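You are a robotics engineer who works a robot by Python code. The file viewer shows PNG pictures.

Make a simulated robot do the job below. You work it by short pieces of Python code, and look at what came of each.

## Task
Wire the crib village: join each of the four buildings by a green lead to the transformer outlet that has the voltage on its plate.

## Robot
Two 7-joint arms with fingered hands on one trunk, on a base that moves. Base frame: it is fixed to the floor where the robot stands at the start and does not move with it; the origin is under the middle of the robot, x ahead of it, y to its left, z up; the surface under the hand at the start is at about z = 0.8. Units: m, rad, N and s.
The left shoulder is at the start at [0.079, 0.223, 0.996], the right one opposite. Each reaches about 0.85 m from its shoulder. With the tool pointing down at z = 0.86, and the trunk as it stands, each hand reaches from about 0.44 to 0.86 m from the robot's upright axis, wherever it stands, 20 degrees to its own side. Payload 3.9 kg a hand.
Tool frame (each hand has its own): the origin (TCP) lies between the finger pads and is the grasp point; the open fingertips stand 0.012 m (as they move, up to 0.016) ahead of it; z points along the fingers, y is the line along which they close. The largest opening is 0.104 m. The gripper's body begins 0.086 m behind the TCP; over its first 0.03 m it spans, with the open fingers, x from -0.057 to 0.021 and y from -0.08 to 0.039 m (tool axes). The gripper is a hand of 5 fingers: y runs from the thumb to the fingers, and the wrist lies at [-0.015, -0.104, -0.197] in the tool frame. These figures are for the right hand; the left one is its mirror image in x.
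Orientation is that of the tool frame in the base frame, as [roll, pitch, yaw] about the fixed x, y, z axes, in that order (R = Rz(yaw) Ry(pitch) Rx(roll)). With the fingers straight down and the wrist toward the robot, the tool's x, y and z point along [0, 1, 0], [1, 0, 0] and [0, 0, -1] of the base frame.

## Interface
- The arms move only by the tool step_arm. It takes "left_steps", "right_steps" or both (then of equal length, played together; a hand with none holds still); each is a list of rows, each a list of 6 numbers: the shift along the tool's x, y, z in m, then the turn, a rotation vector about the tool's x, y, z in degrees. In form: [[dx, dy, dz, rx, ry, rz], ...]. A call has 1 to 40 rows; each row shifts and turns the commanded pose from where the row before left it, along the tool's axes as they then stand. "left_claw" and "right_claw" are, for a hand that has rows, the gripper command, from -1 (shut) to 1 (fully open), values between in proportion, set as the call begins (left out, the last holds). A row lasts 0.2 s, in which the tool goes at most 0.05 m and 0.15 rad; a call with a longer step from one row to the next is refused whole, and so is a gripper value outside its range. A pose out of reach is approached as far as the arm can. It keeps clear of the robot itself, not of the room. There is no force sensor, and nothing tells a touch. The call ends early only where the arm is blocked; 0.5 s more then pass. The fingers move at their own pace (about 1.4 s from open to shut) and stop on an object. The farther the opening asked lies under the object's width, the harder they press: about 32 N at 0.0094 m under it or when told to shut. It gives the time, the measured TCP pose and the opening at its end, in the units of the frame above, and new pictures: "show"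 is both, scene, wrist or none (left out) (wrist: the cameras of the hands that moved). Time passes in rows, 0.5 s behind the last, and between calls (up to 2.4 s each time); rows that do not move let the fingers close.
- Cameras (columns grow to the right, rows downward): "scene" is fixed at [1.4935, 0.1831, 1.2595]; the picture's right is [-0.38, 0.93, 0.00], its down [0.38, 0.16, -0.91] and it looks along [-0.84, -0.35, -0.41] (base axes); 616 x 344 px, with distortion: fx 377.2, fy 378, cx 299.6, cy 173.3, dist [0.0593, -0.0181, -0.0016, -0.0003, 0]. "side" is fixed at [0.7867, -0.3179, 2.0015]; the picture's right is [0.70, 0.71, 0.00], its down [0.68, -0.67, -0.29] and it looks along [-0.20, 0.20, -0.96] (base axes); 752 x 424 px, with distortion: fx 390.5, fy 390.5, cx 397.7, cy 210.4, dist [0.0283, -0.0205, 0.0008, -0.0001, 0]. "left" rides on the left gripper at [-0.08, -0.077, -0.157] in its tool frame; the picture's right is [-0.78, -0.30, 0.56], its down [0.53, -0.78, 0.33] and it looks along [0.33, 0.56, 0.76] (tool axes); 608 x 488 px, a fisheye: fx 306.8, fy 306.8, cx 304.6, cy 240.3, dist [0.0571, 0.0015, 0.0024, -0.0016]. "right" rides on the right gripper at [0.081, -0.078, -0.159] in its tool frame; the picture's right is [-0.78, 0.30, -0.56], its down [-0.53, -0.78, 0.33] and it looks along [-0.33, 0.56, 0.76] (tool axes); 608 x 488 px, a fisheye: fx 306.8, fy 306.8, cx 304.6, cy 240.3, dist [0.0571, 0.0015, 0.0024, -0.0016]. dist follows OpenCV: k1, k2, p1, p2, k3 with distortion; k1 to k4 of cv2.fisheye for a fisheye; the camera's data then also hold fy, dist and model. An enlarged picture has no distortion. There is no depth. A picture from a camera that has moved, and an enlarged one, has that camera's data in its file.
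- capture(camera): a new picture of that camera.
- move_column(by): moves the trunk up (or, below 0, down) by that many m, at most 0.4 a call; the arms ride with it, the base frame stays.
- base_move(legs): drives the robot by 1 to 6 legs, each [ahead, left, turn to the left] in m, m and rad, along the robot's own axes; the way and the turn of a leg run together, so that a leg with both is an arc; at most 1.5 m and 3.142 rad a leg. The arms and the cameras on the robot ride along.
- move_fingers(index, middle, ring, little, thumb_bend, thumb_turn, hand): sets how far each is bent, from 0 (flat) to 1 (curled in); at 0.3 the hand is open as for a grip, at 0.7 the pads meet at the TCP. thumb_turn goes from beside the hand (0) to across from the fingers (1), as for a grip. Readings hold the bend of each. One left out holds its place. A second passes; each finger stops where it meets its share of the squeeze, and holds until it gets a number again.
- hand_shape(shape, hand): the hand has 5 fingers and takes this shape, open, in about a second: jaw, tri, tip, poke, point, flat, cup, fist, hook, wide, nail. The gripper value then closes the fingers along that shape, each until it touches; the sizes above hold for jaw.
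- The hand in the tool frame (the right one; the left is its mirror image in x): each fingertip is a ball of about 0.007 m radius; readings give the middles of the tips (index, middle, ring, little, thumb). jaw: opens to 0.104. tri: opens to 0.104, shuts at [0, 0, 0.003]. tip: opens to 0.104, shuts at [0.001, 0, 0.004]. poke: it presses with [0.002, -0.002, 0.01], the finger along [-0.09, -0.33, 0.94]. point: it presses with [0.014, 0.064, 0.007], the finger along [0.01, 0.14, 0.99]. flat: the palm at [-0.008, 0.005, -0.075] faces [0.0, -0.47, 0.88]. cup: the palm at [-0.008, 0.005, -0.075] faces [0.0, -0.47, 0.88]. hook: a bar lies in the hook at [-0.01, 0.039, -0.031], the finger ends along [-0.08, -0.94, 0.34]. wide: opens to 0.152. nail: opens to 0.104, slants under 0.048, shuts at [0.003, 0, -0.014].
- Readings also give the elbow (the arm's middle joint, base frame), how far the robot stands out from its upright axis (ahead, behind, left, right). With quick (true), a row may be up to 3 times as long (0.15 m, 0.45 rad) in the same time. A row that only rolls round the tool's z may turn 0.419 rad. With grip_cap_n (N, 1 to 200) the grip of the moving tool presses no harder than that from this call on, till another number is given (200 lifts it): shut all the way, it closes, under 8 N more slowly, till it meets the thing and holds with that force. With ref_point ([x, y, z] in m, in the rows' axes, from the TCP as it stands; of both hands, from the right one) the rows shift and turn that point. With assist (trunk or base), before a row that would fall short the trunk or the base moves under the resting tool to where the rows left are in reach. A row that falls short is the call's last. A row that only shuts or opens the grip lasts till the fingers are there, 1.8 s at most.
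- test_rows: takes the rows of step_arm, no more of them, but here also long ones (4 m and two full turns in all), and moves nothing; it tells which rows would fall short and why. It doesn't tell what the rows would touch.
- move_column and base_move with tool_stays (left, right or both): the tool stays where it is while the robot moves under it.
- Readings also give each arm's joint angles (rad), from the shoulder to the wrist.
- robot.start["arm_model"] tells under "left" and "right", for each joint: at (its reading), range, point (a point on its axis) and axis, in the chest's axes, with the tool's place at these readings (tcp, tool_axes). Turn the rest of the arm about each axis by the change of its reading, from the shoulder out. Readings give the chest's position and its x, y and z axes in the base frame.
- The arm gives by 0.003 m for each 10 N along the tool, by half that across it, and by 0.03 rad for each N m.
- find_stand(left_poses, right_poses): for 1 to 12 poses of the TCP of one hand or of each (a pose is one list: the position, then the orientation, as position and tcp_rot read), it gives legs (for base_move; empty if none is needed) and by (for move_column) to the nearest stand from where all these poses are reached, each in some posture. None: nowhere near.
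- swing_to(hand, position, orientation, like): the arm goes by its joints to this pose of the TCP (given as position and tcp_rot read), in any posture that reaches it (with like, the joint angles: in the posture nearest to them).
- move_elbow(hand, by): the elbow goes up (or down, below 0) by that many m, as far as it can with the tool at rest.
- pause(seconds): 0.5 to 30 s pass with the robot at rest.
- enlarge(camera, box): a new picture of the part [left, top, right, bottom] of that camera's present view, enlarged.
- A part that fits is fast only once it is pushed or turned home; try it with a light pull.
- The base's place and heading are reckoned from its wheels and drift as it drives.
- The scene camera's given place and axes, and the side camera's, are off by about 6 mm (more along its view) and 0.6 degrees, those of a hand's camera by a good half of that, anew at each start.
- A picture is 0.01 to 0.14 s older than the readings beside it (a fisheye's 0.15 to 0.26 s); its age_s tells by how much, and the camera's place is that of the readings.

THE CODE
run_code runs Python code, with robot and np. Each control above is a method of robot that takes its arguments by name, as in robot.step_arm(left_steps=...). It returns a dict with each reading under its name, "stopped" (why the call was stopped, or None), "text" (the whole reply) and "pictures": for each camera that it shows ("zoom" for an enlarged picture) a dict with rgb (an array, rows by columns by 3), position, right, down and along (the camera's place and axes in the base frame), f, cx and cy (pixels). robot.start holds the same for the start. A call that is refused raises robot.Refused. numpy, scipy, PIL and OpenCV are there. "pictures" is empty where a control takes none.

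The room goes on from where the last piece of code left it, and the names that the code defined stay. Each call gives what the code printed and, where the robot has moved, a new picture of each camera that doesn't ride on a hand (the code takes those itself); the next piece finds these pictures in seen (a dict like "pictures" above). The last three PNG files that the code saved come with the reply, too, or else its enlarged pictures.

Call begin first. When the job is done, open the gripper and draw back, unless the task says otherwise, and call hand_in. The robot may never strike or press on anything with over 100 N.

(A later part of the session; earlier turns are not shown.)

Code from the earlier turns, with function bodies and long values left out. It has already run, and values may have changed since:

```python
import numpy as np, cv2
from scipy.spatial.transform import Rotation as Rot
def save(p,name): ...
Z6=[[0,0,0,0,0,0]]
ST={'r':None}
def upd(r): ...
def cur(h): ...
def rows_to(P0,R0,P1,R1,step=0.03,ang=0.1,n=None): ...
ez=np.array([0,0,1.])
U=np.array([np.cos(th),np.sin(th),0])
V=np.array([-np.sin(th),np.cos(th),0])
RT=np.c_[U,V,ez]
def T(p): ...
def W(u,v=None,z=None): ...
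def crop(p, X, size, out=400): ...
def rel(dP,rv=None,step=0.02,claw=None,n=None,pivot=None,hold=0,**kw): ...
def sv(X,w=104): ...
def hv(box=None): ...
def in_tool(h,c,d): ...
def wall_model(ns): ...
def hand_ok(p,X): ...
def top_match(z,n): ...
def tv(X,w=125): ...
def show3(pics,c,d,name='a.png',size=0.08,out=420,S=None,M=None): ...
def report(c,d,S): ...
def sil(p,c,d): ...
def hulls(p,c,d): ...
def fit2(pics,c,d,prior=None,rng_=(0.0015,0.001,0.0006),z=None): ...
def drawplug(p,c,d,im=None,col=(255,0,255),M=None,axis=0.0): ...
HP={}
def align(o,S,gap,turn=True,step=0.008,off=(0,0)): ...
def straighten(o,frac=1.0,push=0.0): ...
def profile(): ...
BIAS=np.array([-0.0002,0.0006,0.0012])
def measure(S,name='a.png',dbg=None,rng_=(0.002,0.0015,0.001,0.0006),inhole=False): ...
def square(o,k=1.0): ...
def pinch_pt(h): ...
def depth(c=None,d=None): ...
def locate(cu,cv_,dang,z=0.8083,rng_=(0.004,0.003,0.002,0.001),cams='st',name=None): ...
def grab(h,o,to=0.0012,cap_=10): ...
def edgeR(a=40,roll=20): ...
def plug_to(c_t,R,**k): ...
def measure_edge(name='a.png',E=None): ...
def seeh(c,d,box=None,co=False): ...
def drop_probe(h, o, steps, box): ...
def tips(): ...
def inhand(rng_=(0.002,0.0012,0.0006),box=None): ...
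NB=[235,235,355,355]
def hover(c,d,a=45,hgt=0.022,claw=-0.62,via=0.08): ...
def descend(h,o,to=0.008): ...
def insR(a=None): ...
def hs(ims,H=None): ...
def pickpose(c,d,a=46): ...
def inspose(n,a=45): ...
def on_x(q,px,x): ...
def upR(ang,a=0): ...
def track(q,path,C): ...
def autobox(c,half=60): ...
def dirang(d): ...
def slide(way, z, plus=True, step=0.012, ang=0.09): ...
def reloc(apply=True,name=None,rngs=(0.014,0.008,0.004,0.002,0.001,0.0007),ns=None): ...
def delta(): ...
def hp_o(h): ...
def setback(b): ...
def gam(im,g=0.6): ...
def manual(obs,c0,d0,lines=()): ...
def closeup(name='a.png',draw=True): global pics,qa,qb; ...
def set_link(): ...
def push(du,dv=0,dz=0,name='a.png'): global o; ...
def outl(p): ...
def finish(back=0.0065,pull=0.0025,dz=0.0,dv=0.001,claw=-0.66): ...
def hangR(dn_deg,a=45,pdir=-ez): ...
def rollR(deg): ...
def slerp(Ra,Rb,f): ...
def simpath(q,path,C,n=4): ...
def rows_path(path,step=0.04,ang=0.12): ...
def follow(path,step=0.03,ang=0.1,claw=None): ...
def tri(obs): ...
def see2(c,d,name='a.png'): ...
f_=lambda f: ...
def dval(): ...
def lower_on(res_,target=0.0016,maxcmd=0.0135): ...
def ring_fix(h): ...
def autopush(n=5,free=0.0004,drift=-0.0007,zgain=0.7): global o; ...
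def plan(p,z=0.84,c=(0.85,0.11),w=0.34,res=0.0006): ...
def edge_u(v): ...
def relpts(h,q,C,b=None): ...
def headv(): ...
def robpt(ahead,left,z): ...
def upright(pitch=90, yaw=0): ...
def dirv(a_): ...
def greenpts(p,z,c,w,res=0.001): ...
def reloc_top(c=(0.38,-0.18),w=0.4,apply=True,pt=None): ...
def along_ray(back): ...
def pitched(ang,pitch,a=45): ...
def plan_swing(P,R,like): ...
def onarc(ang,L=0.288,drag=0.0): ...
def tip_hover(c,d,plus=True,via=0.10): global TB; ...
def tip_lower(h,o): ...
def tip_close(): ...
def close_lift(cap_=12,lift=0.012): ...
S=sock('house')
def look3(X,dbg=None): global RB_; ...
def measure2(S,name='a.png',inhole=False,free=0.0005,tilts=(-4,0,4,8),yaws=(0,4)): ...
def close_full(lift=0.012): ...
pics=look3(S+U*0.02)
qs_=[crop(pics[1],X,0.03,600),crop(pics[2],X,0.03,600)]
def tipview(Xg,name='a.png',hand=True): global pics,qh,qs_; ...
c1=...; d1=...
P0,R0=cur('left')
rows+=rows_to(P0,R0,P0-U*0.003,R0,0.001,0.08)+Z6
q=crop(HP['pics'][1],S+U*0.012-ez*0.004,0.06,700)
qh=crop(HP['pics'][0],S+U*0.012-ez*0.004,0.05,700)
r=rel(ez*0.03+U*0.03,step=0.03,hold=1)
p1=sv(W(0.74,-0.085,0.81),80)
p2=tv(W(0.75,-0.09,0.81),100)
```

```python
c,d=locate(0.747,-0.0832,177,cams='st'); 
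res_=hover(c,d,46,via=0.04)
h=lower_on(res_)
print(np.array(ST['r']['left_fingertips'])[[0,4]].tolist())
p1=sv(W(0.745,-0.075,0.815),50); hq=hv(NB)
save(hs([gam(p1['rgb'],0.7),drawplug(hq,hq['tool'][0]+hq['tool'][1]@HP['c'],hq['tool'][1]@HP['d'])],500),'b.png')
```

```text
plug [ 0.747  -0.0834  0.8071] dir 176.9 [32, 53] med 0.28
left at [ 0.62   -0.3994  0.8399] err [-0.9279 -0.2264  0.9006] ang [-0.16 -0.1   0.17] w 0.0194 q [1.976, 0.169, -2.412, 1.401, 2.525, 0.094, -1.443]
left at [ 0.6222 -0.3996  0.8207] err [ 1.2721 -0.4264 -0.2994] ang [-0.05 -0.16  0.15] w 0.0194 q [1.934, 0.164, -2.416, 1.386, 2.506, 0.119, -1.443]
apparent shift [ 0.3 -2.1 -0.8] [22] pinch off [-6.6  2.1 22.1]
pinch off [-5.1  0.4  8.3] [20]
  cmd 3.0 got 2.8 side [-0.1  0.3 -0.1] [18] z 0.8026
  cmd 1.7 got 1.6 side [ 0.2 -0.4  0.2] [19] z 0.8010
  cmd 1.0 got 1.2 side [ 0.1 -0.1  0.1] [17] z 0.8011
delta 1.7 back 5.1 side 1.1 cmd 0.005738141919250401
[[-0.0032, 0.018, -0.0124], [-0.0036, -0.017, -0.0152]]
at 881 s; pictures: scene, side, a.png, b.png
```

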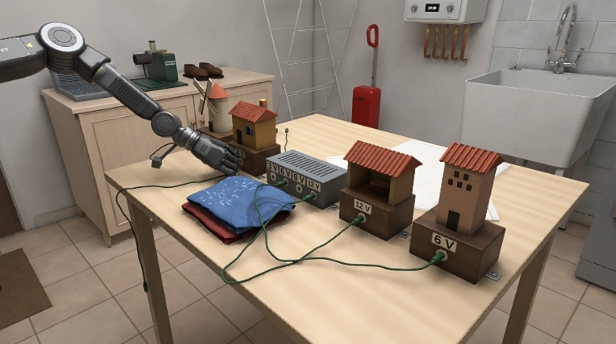

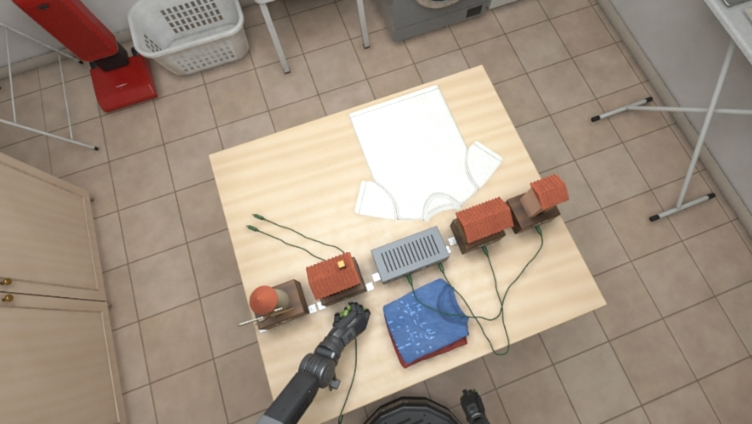

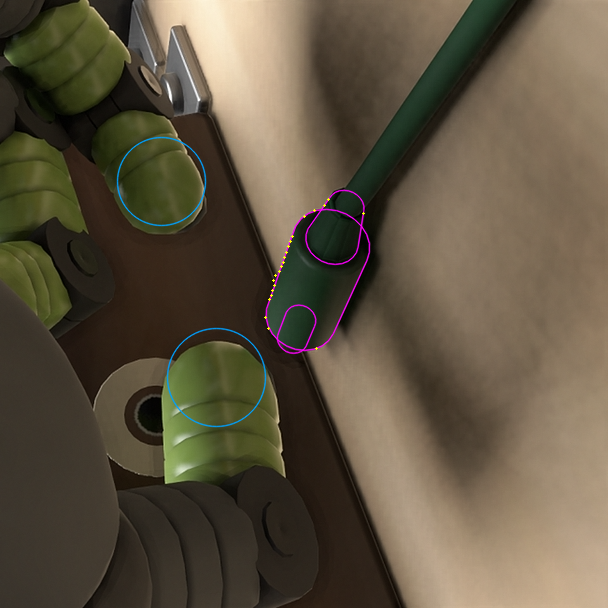

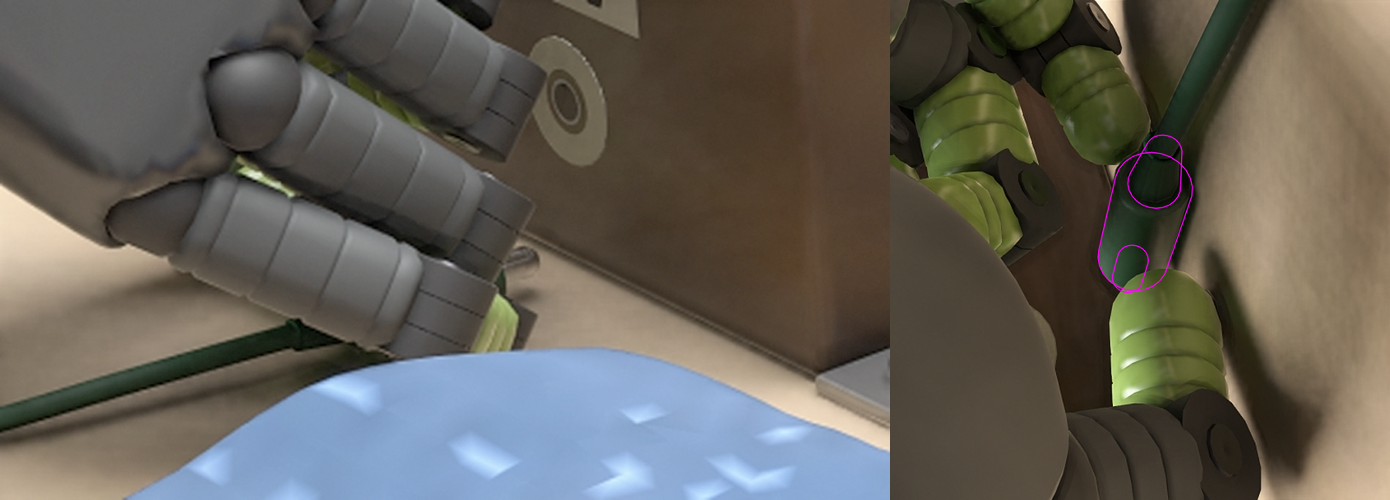

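```python
P0,R0=cur('left'); piv=P0+R0@np.array([-0.003,0.018,-0.0135])
rel(-ez*0.0005,rv=U*np.radians(2.5),pivot=piv,step=0.002,hold=1)
h=hv(NB); h,o=seeh(hq['tool'][0]+hq['tool'][1]@HP['c'],hq['tool'][1]@HP['d'],NB); HP['c'],HP['d']=in_tool(h,o['c'],o['d']); print(delta(),o['n'],HP['c'],np.array(ST['r']['left_fingertips'])[[0,4]].tolist())
h,q_,o2=drop_probe(h,hp_o(h),[0.001,0.001],NB); print(delta(),HP['c'],np.array(ST['r']['left_fingertips'])[[0,4]].tolist())
hq=hv(NB); save(hs([gam(hq['rgb'],0.7),drawplug(hq,hq['tool'][0]+hq['tool'][1]@HP['c'],hq['tool'][1]@HP['d'])],600),'b.png')
```

```text
delta 1.6 back 2.7 side 2.1 [20] [-0.0016 -0.0016 -0.0105] [[-0.0032, 0.018, -0.0124], [-0.0016, -0.0171, -0.0147]]
  cmd 1.0 got 0.4 side [-0.1  0.2 -0.1] [13] z 0.8005
  cmd 2.0 got 0.6 side [-0.   0.1 -0. ] [17] z 0.8006
delta 1.9 back 3.1 side 1.0 [-0.0013 -0.0015 -0.0109] [[-0.0026, 0.0162, -0.0143], [-0.0016, -0.0171, -0.0147]]
at 883 s; pictures: scene, side, b.png
```

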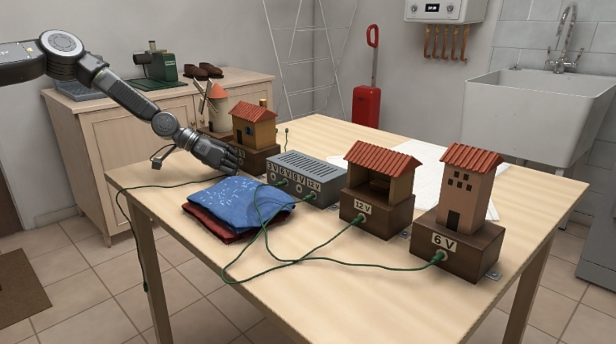

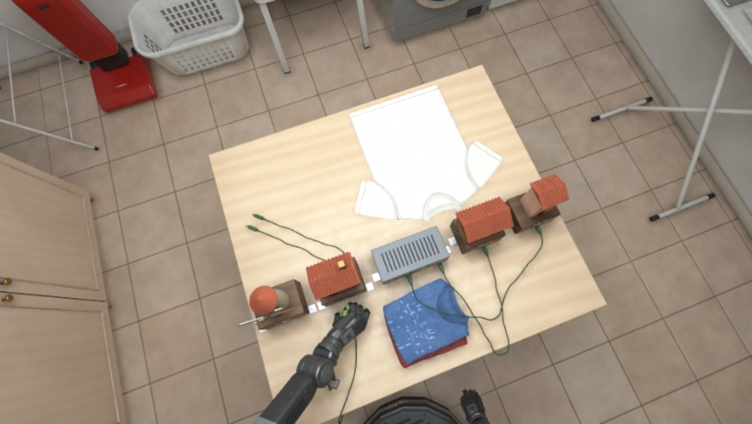

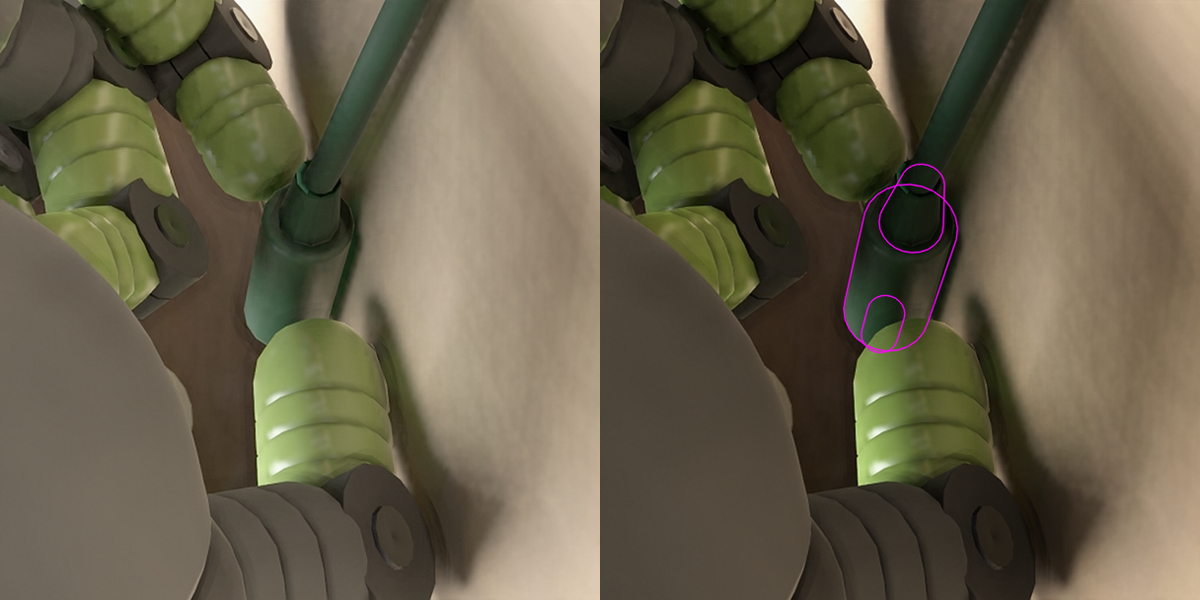

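```python
setback(0.0053)
h,o=close_full(lift=0.010); setback(0.0053)
R=insR(44.5); P0,R0=cur('left'); Pg=S+U*0.0265-RT@BIAS-R@HP['c']
r=upd(robot.step_arm(left_steps=rows_to(P0,R0,Pg,R,0.007,0.08)+Z6*2)); print(T(cur('left')[0]),T(Pg),r['left_grip_width'])
tipview(S+U*0.004)
```

```text
closed 0.0062 [[-0.004, 0.01, -0.013], [-0.0016, -0.0134, -0.0151]]
in hand [ 0.9 -1.2 -4.9] [0.709 0.011 0.705] a 45 delta 2.6 sep 21.6 [20] w 0.0046
delta 2.6 back 9.8 side 0.2
[ 0.7345 -0.0825  0.8249] [ 0.7345 -0.0843  0.8254] 0.0045
reg shift [ 0.7  0.1 -0. ] rot [ 0.04 -0.01 -0.04] n [257, 0] inl 256 med 0.28
tip rel socket (u,v,z) mm [5.22 1.1  0.01]  yaw -0.8 pitch -0.3
w 0.0045 tcp [735.  -82.9 826.8] [[-0.0036, 0.0073, -0.0129], [-0.0048, -0.0129, -0.014]] delta 2.4 back 5.2 side -1.5
at 889 s; pictures: scene, side, a.png
```

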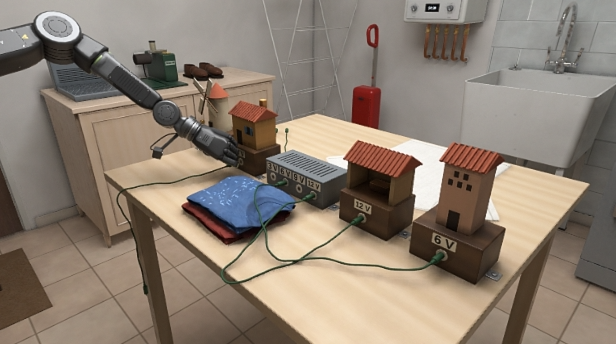

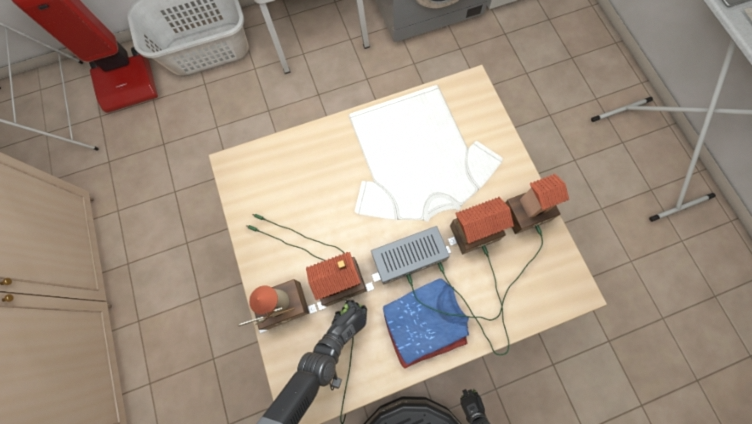

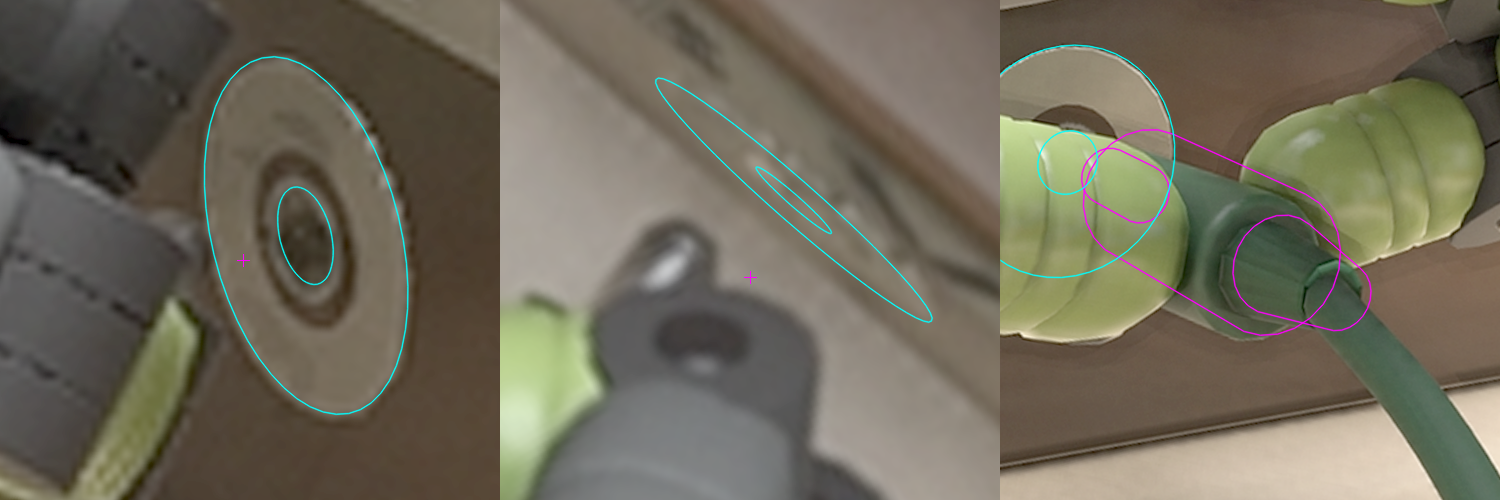

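```python
def mfit(ps,pt,se,sb,sg=(4,4,6,5),name='a.png'):
    global c1,d1
    Pt,Rt=pics[0]['tool']; c_,d_=Pt+Rt@HP['c'],Rt@HP['d']; ob=[]
    if ps: ob.append((qs_[0],0.022,ps,sg[0]))
    if pt: ob.append((qs_[1],0.022,pt,sg[1]))
    ob+=[(qh,-0.0235,se,sg[2]),(qh,-0.013,sb,sg[3])]
    c1,d1=manual(ob,c_,d_); e=report(c1,d1,S); HP['c'],HP['d']=in_tool(pics[0],c1,d1); print(HP['c'],HP['d'],delta())
    X=c1+d1*0.022
    q=crop(pics[1],X,0.018,450); q['rgb']=np.clip((q['rgb'].astype(float)-15)*3.0,0,255).astype(np.uint8)
    q2=crop(pics[2],X,0.018,450); q2['rgb']=gam(q2['rgb'],0.7); q3=crop(pics[0],c1-d1*0.012,0.028,450); q3['rgb']=gam(q3['rgb'],0.6)
    save(np.vstack([np.hstack([k['rgb'] for k in (q,q2,q3)]),np.hstack([drawplug(k,c1,d1) for k in (q,q2,q3)])]),name); return e
e=mfit((197,235),(193,230),(335,290),(263,266),sg=(6,3,5,5))
```

```text
res [ 0.4  0.2 -0.2  0.1  0.3  0.6 -0.3 -0.8 -0.2 -0.5  0.1]
tip rel socket (u,v,z) mm [ 5.37 -3.35  0.03]  yaw 4.0 pitch -0.9
[-0.0021 -0.0039 -0.0083] [ 0.6996 -0.0731  0.7108] delta 2.1 back 5.2 side 1.1
at 889 s; pictures: a.png
```

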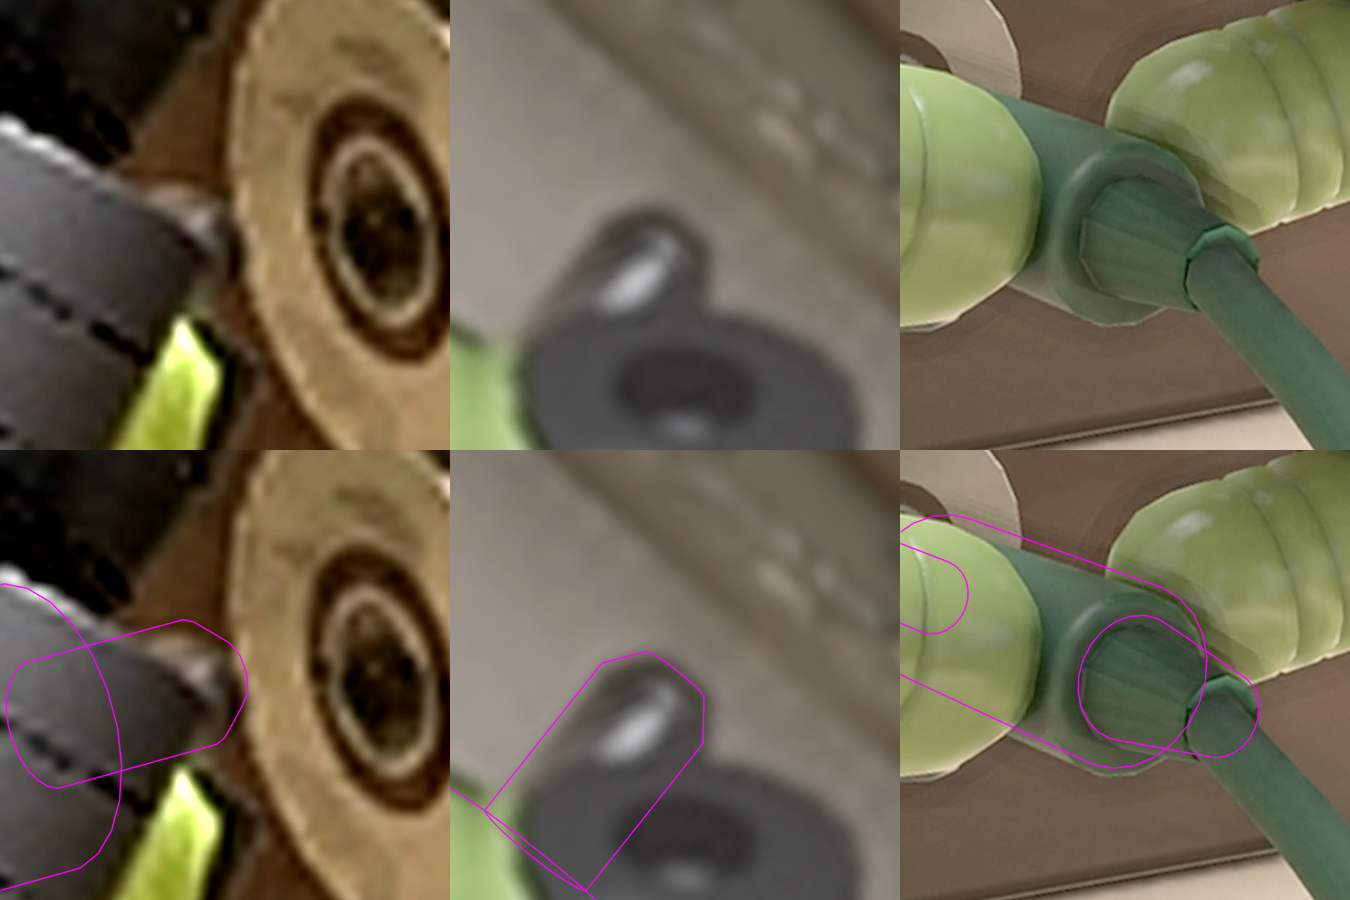

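```python
P0,R0=cur('left'); piv=P0+R0@(HP['c']+HP['d']*0.022)
rv=-ez*np.radians(3.5)+V*np.radians(2.0)
print((Rot.from_rotvec(rv).apply(d1))@RT)
r=rel(-U*0.0036+V*0.0033+ez*0.001,rv=rv,pivot=piv,step=0.002,hold=2)
tipview(S+U*0.002)
```

```text
[-0.9998 -0.0096  0.0186]
reg shift [-0.1  0.1 -0.9] rot [-0.07 -0.03  0.01] n [264, 0] inl 261 med 0.30
tip rel socket (u,v,z) mm [ 1.48 -0.65  1.  ]  yaw 0.5 pitch 1.2
w 0.0047 tcp [731.2 -81.1 827.2] [[-0.0043, 0.0093, -0.013], [-0.0048, -0.0129, -0.014]] delta 1.9 back 5.5 side 2.1
at 890 s; pictures: scene, side, a.png
```

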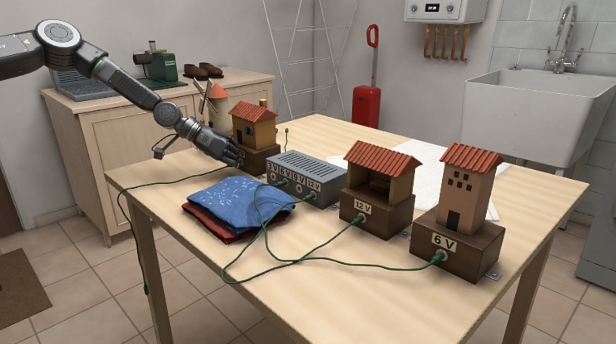

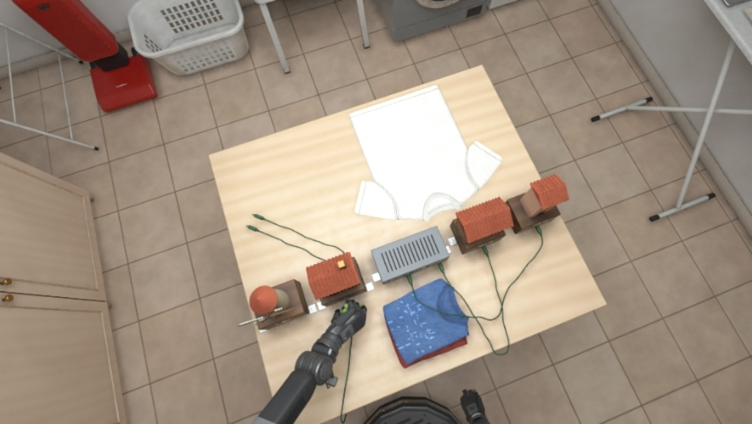

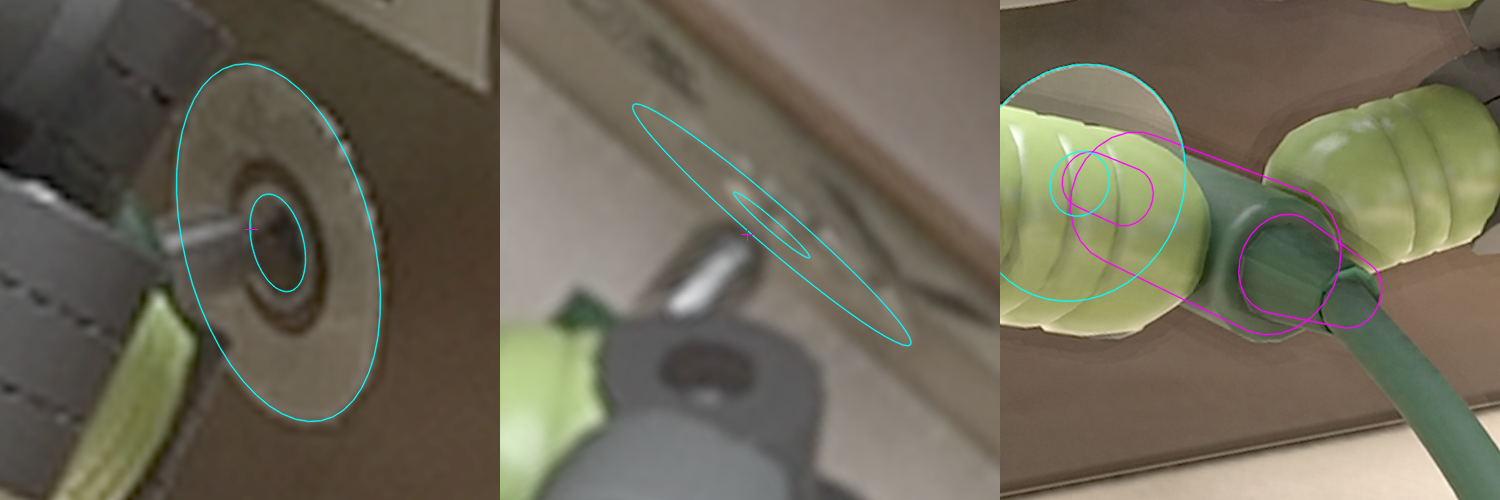

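```python
e=mfit((258,243),(252,236),(352,298),(279,270),sg=(6,3,5,5))
```

```text
res [-0.3  0.1  0.1 -0.1 -0.1  0.2  0.1 -0.3 -0.   0.  -0.1]
tip rel socket (u,v,z) mm [ 1.26 -0.4   0.08]  yaw -0.1 pitch 0.4
[-0.0024 -0.0039 -0.0077] [ 0.6901 -0.0622  0.721 ] delta 2.4 back 5.7 side 2.1
at 890 s; pictures: a.png
```

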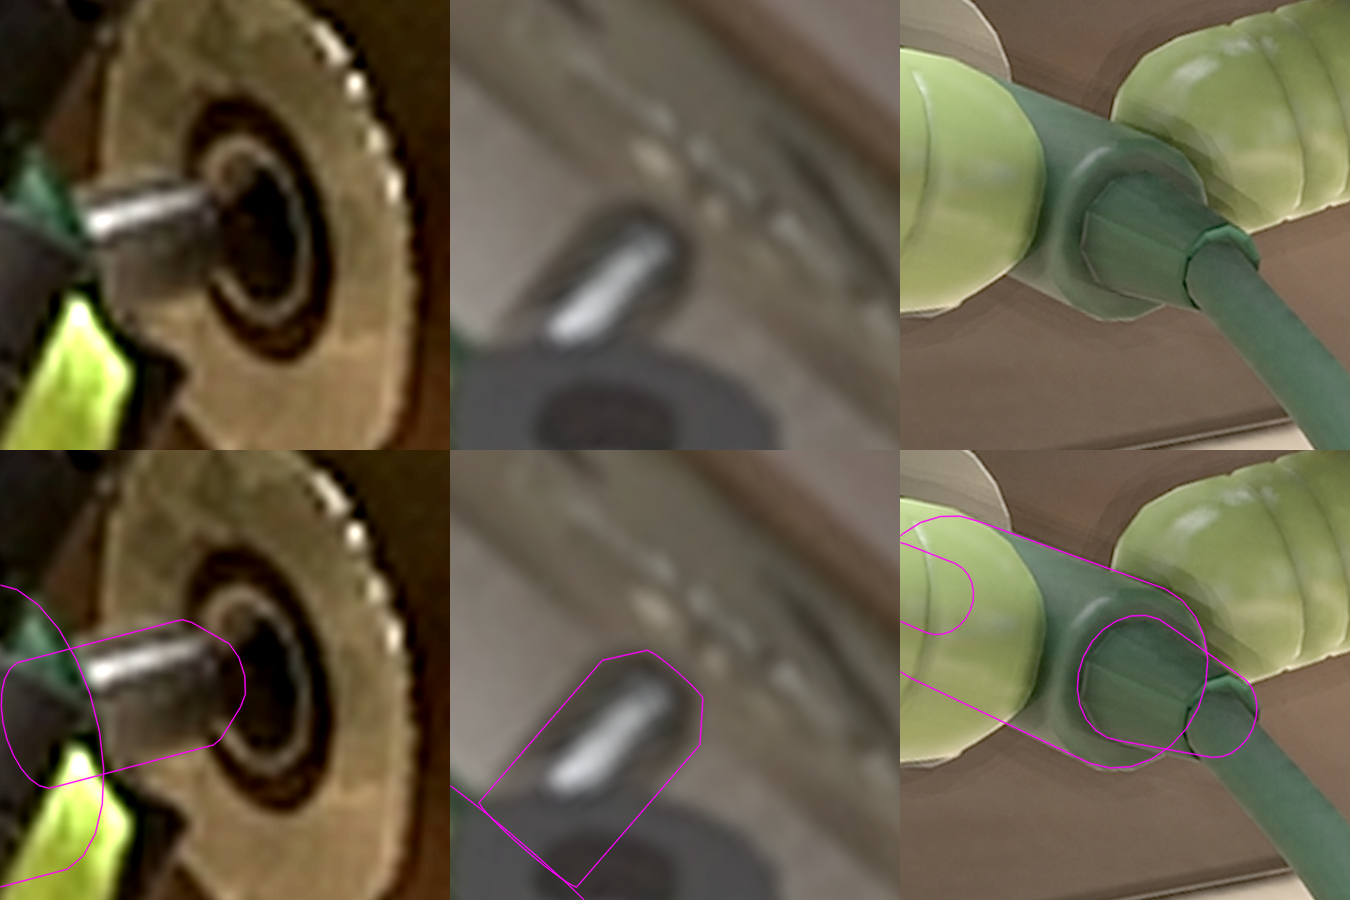

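```python
P0,R0=cur('left'); rows=rows_to(P0,R0,P0-U*0.001+V*0.0003+ez*0.0004,R0,0.002,0.08)
rows+=rows_to(P0,R0,P0-U*0.002,R0,0.001,0.08)+Z6
r=upd(robot.step_arm(left_steps=rows))
tipview(S+U*0.002)
```

```text
reg shift [ 2.1  1.2 -0.3] rot [ 0.01 -0.02 -0.11] n [247, 0] inl 243 med 0.32
tip rel socket (u,v,z) mm [-0.15  0.55  0.26]  yaw -0.1 pitch 0.3
w 0.0051 tcp [729.8 -80.1 827.4] [[-0.0043, 0.0093, -0.013], [-0.0025, -0.0128, -0.014]] delta 3.3 back 5.0 side 2.2
at 891 s; pictures: scene, side, a.png
```

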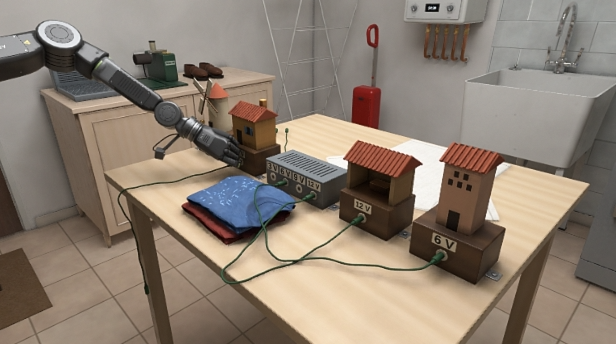

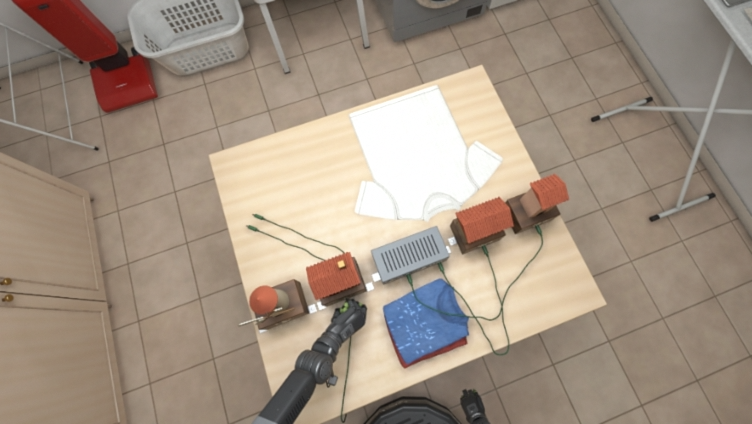

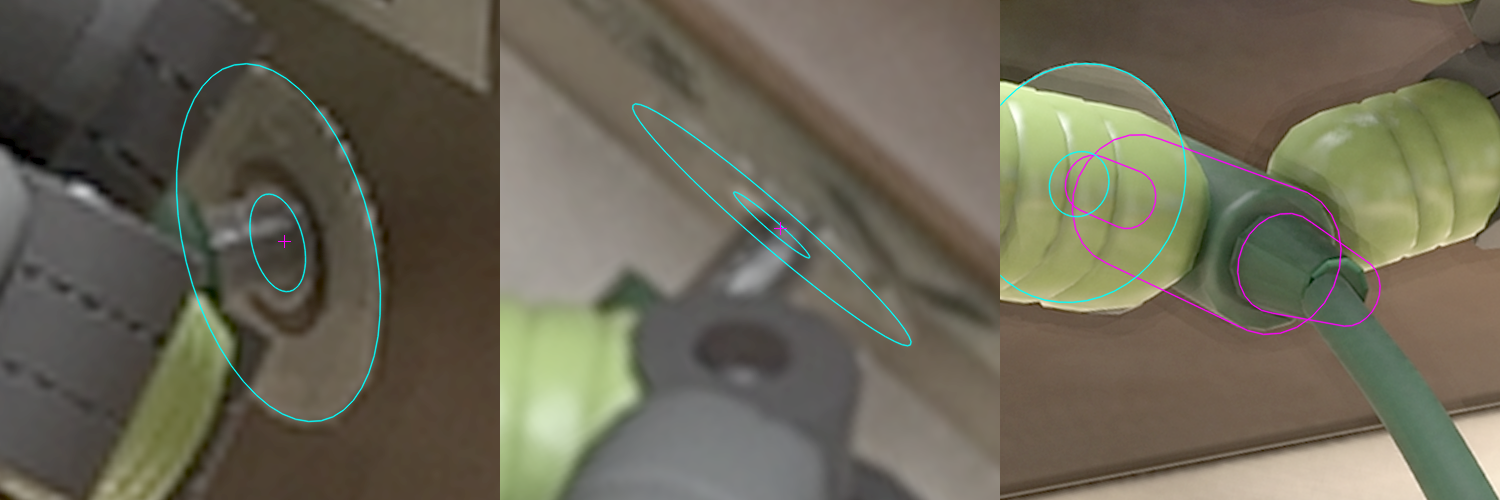

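```python
Pt,Rt=pics[0]['tool']; c_,d_=Pt+Rt@HP['c'],Rt@HP['d']
def prior(cc,dd): return np.r_[(cc-(c_-U*0.0015+V*0.0005))/0.0015,(dd-d_)/0.06]
o=fit2(pics,c_-U*0.0015+V*0.0005,d_,prior=prior,rng_=(0.0015,0.001,0.0006),free=0.0008); print(o['n'],o['med'],(o['sh']@RT*1000).round(1)); report(o['c'],o['d'],S)
X=S+U*0.003
q=crop(pics[1],X,0.02,450); q['rgb']=np.clip((q['rgb'].astype(float)-15)*3.0,0,255).astype(np.uint8)
q2=crop(pics[2],X,0.02,450); q2['rgb']=gam(q2['rgb'],0.7); q3=crop(o['pics'][0],o['c']-o['d']*0.012,0.028,450); q3['rgb']=gam(q3['rgb'],0.6)
save(np.vstack([np.hstack([k['rgb'] for k in (q,q2,q3)]),np.hstack([drawplug(k,o['c'],o['d']) for k in (q,q2,q3)])]),'a.png')
```

```text
[16, 3, 10] 0.2105722329466791 [ 0.1 -0.1 -1.3]
tip rel socket (u,v,z) mm [-1.16  1.25  0.34]  yaw -2.2 pitch 2.1
at 891 s; pictures: a.png
```

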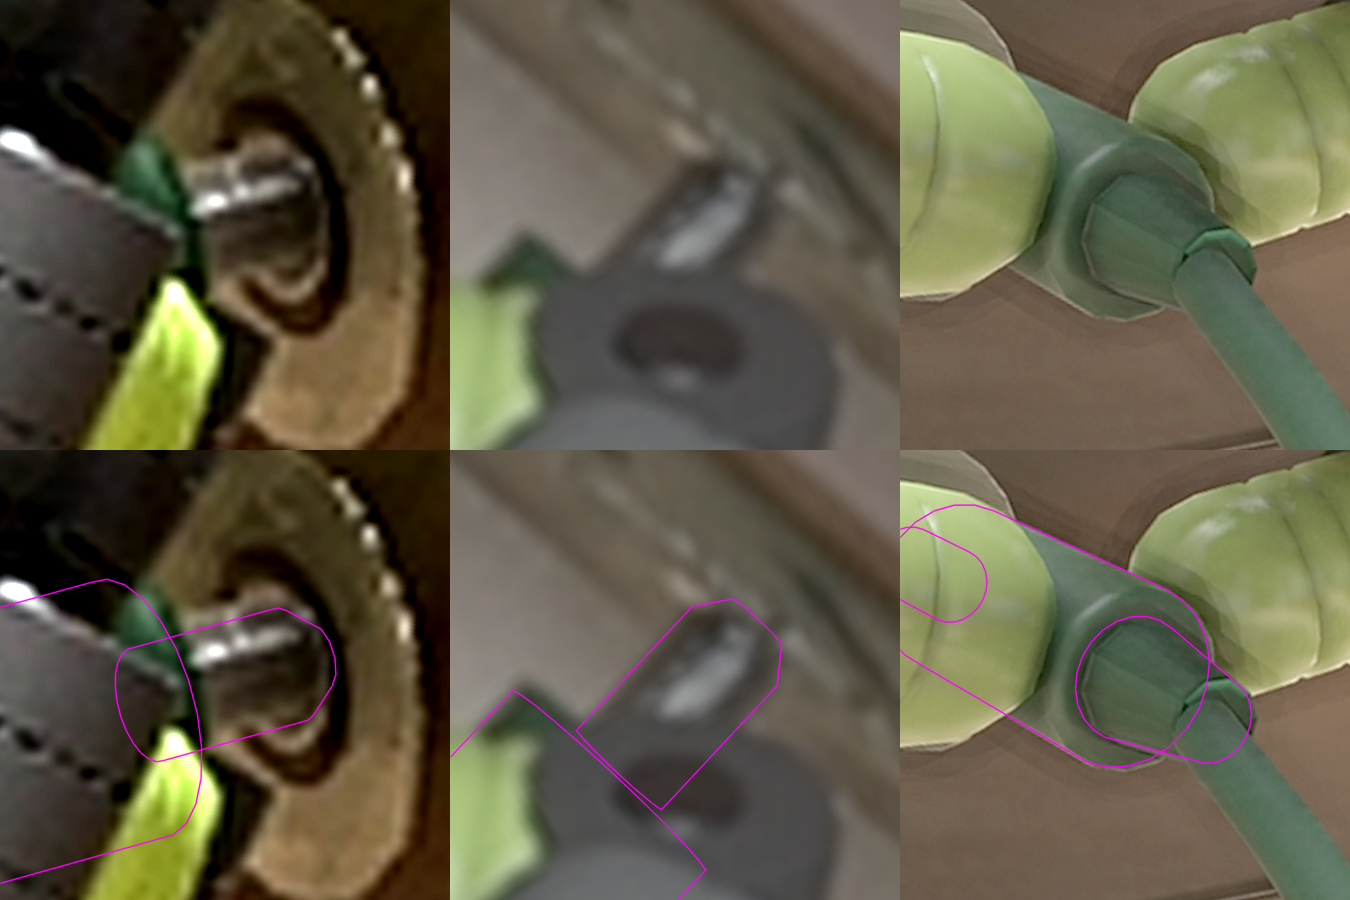

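```python
HP['c'],HP['d']=in_tool(o['pics'][0],o['c'],o['d'])
P0,R0=cur('left'); rows=rows_to(P0,R0,P0-V*0.0008,R0,0.002,0.08)
rows+=rows_to(P0,R0,P0-U*0.0024-V*0.0005,R0,0.001,0.08)+Z6
r=upd(robot.step_arm(left_steps=rows))
def refit(name='a.png',free=0.0008,inhole=False):
    global o,pics
    pics=look3(S+U*0.02); Pt,Rt=pics[0]['tool']; c_,d_=Pt+Rt@HP['c'],Rt@HP['d']; best=None
    for du in (-0.001,0,0.001):
      for dv in (-0.0007,0.0007):
        def prior(cc,dd):
            r=[(cc-c_)/0.002,(dd-d_)/0.06]
            if inhole: m=cc+dd*(((S-cc)@U)/(dd@U))-S; r.append([m@V/0.0005,m[2]/0.0004])
            return np.concatenate(r)
        k=fit2(pics,c_+U*du+V*dv,d_,prior=prior,rng_=(0.0015,0.001,0.0006),free=free); sc=k['n'][0]+1.5*(k['n'][1]+k['n'][2])-6*k['med']
        if best is None or sc>best[0]: best=(sc,k)
    o=best[1]; o['e']=report(o['c'],o['d'],S); HP['c'],HP['d']=in_tool(o['pics'][0],o['c'],o['d']); HP['pics']=pics
    print(o['n'],'med %.2f'%o['med'],'cam',(o['sh']@RT*1000).round(1),'in tool',(HP['c']*1000).round(1),HP['d'].round(3),'w',ST['r']['left_grip_width'],delta(),'tcp',(T(Pt)*1000).round(1))
    X=S+U*0.003
    q=crop(pics[1],X,0.024,450); q['rgb']=np.clip((q['rgb'].astype(float)-15)*3.0,0,255).astype(np.uint8)
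    q2=crop(pics[2],X,0.024,450); q2['rgb']=gam(q2['rgb'],0.7); q3=crop(o['pics'][0],o['c']-o['d']*0.012,0.03,450); q3['rgb']=gam(q3['rgb'],0.6)
    if name: save(np.vstack([np.hstack([k['rgb'] for k in (q,q2,q3)]),np.hstack([drawplug(k,o['c'],o['d']) for k in (q,q2,q3)])]),name)
    return o
o=refit()
```

```text
reg shift [ 0.4  0.5 -0.7] rot [ 0.01 -0.02 -0.03] n [284, 0] inl 284 med 0.29
tip rel socket (u,v,z) mm [-2.33  0.14 -0.31]  yaw -2.0 pitch -0.8
[13, 4, 8] med 0.28 cam [ 0.2  0.  -0.2] in tool [-1.5 -3.5 -7.1] [ 0.677 -0.029  0.735] w 0.0034 delta 3.3 back 6.8 side 1.5 tcp [728.5 -81.7 827.2]
at 892 s; pictures: scene, side, a.png
```

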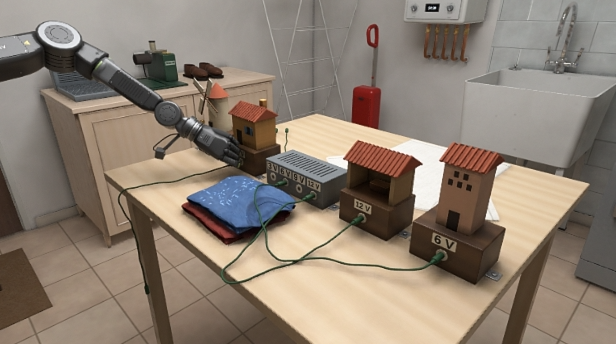

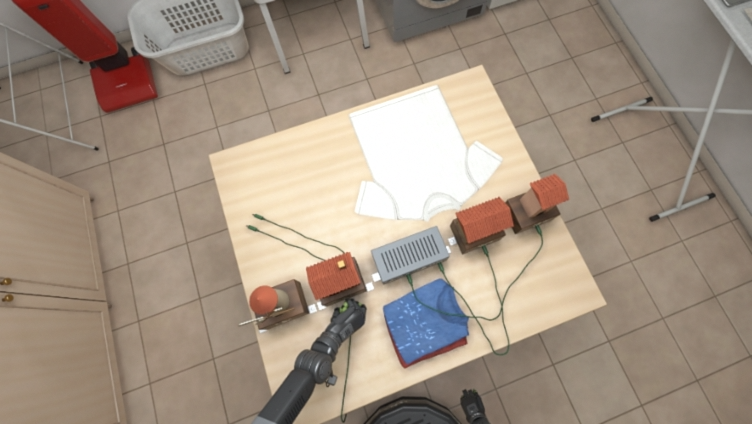

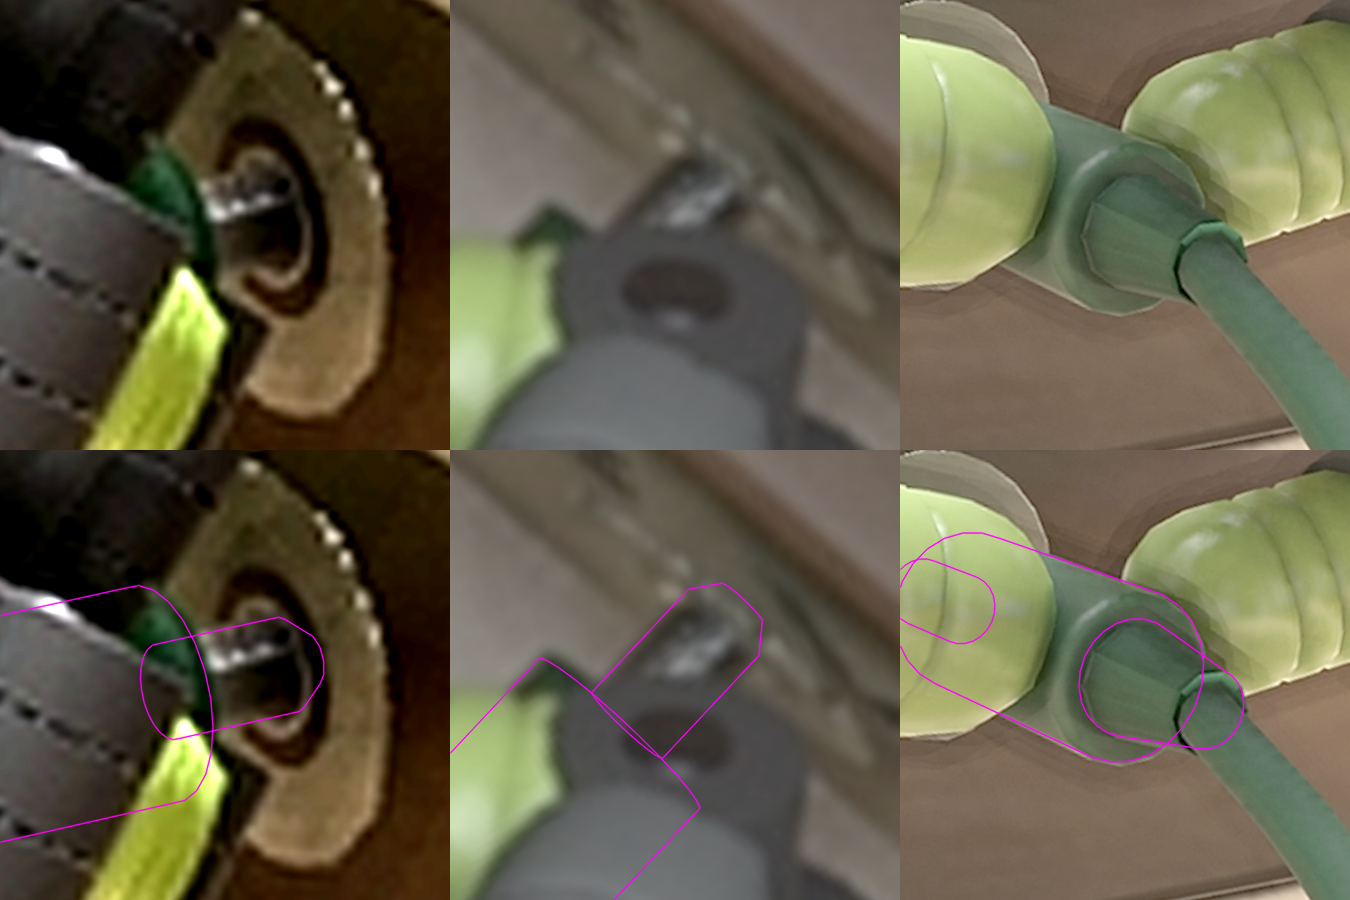

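```python
rel(-U*0.003-V*0.0001-ez*0.0003,step=0.001,hold=1)
o=refit(inhole=True)
```

```text
reg shift [ 1.4  0.7 -0.2] rot [-0.04 -0.01 -0.09] n [274, 2] inl 274 med 0.30
tip rel socket (u,v,z) mm [-3.63  0.14  0.07]  yaw -2.0 pitch -0.5
[13, 5, 7] med 0.30 cam [-0.1  0.  -0. ] in tool [-2.  -3.5 -7.5] [ 0.681 -0.031  0.731] w 0.0032 delta 2.7 back 5.6 side 2.2 tcp [726.9 -81.6 827.4]
at 894 s; pictures: scene, side, a.png
```

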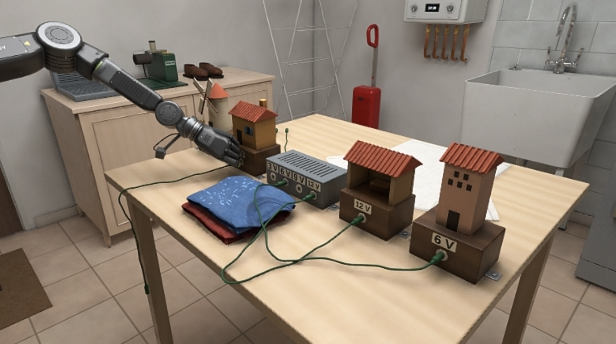

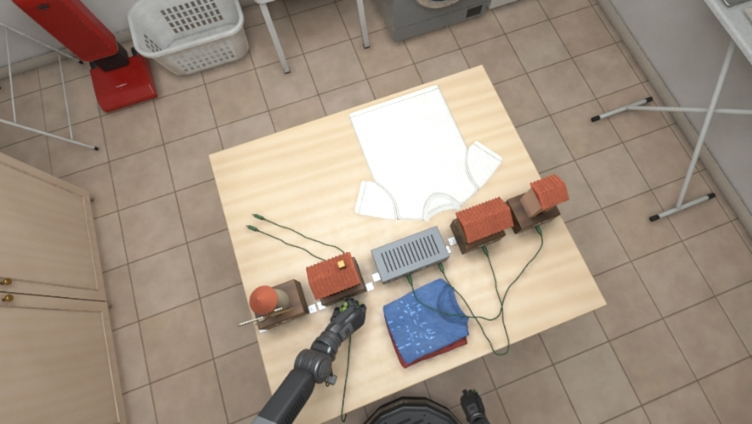

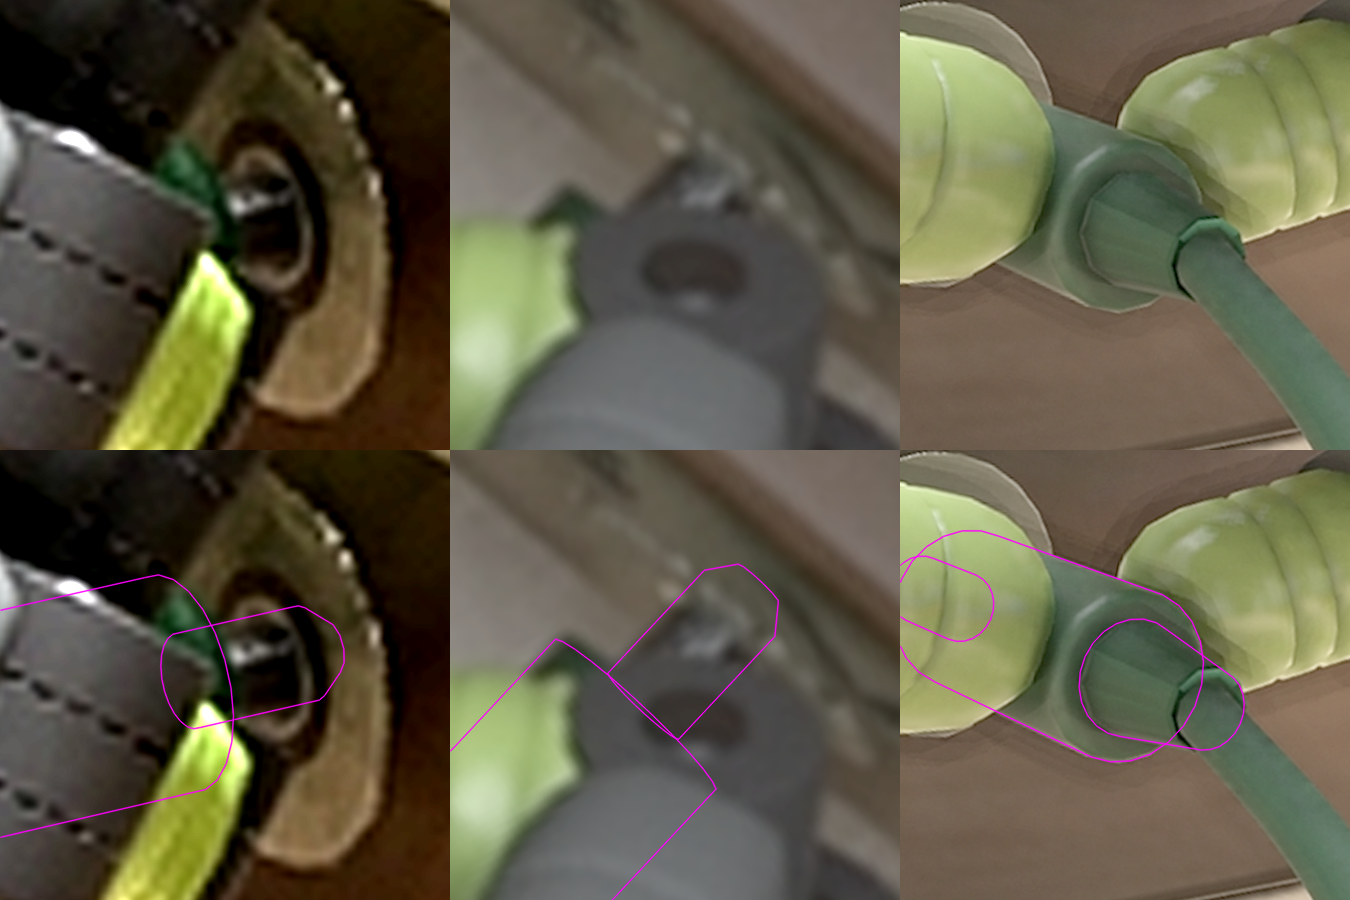

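```python
def autopush2(n=3,drift=-0.0007,zgain=0.7):
    global o
    for i in range(n):
        dd=o['d']@RT; dep=-o['e'][0]
        if dep>9.15: print('home'); break
        du=0.003 if dep<6.5 else 0.0022
        rel(-U*du+V*(np.clip(0.022*dd[1],-0.001,0.001)+(drift if dep<6.5 else 0))+ez*np.clip(0.028*zgain*dd[2],-0.001,0.001),step=0.001,hold=1)
        o=refit(inhole=True); dd=o['d']@RT
        if ST['r']['left_grip_width']<0.0015 or dval()>0.006 or max(abs(dd[1]),abs(dd[2]))>0.1: print('odd'); break
autopush2(3)
```

```text
reg shift [ 1.1  0.2 -0. ] rot [ 0.06 -0.01 -0.05] n [272, 3] inl 271 med 0.32
tip rel socket (u,v,z) mm [-4.95  0.45 -0.61]  yaw -3.8 pitch -0.9
[13, 3, 6] med 0.23 cam [-0.1 -0.3 -0.4] in tool [-2.2 -3.7 -7.7] [ 0.676 -0.     0.737] w 0.0033 delta 3.1 back 5.3 side 1.7 tcp [725.2 -81.6 827.3]
reg shift [ 1.5  0.6 -0.7] rot [ 0.06 -0.03 -0.03] n [263, 4] inl 258 med 0.38
tip rel socket (u,v,z) mm [-7.78 -0.07  0.06]  yaw -1.5 pitch 0.3
[15, 0, 5] med 0.33 cam [ 0.2  0.2 -0. ] in tool [-2.3 -3.7 -7.5] [ 0.691 -0.039  0.722] w 0.0033 delta 3.4 back 5.5 side 1.7 tcp [722.3 -81.6 827.2]
reg shift [ 1.  -0.  -1.3] rot [ 0.02 -0.04 -0.01] n [277, 7] inl 274 med 0.30
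tip rel socket (u,v,z) mm [-7.81  0.4  -0.18]  yaw -6.0 pitch -1.4
[13, 0, 5] med 0.18 cam [-0.3 -0.8  0.1] in tool [-3.  -3.6 -8.5] [0.67  0.042 0.741] w 0.0032 delta 3.4 back 4.3 side 2.3 tcp [721.4 -82.  827.3]
odd
at 898 s; pictures: scene, side, a.png
```

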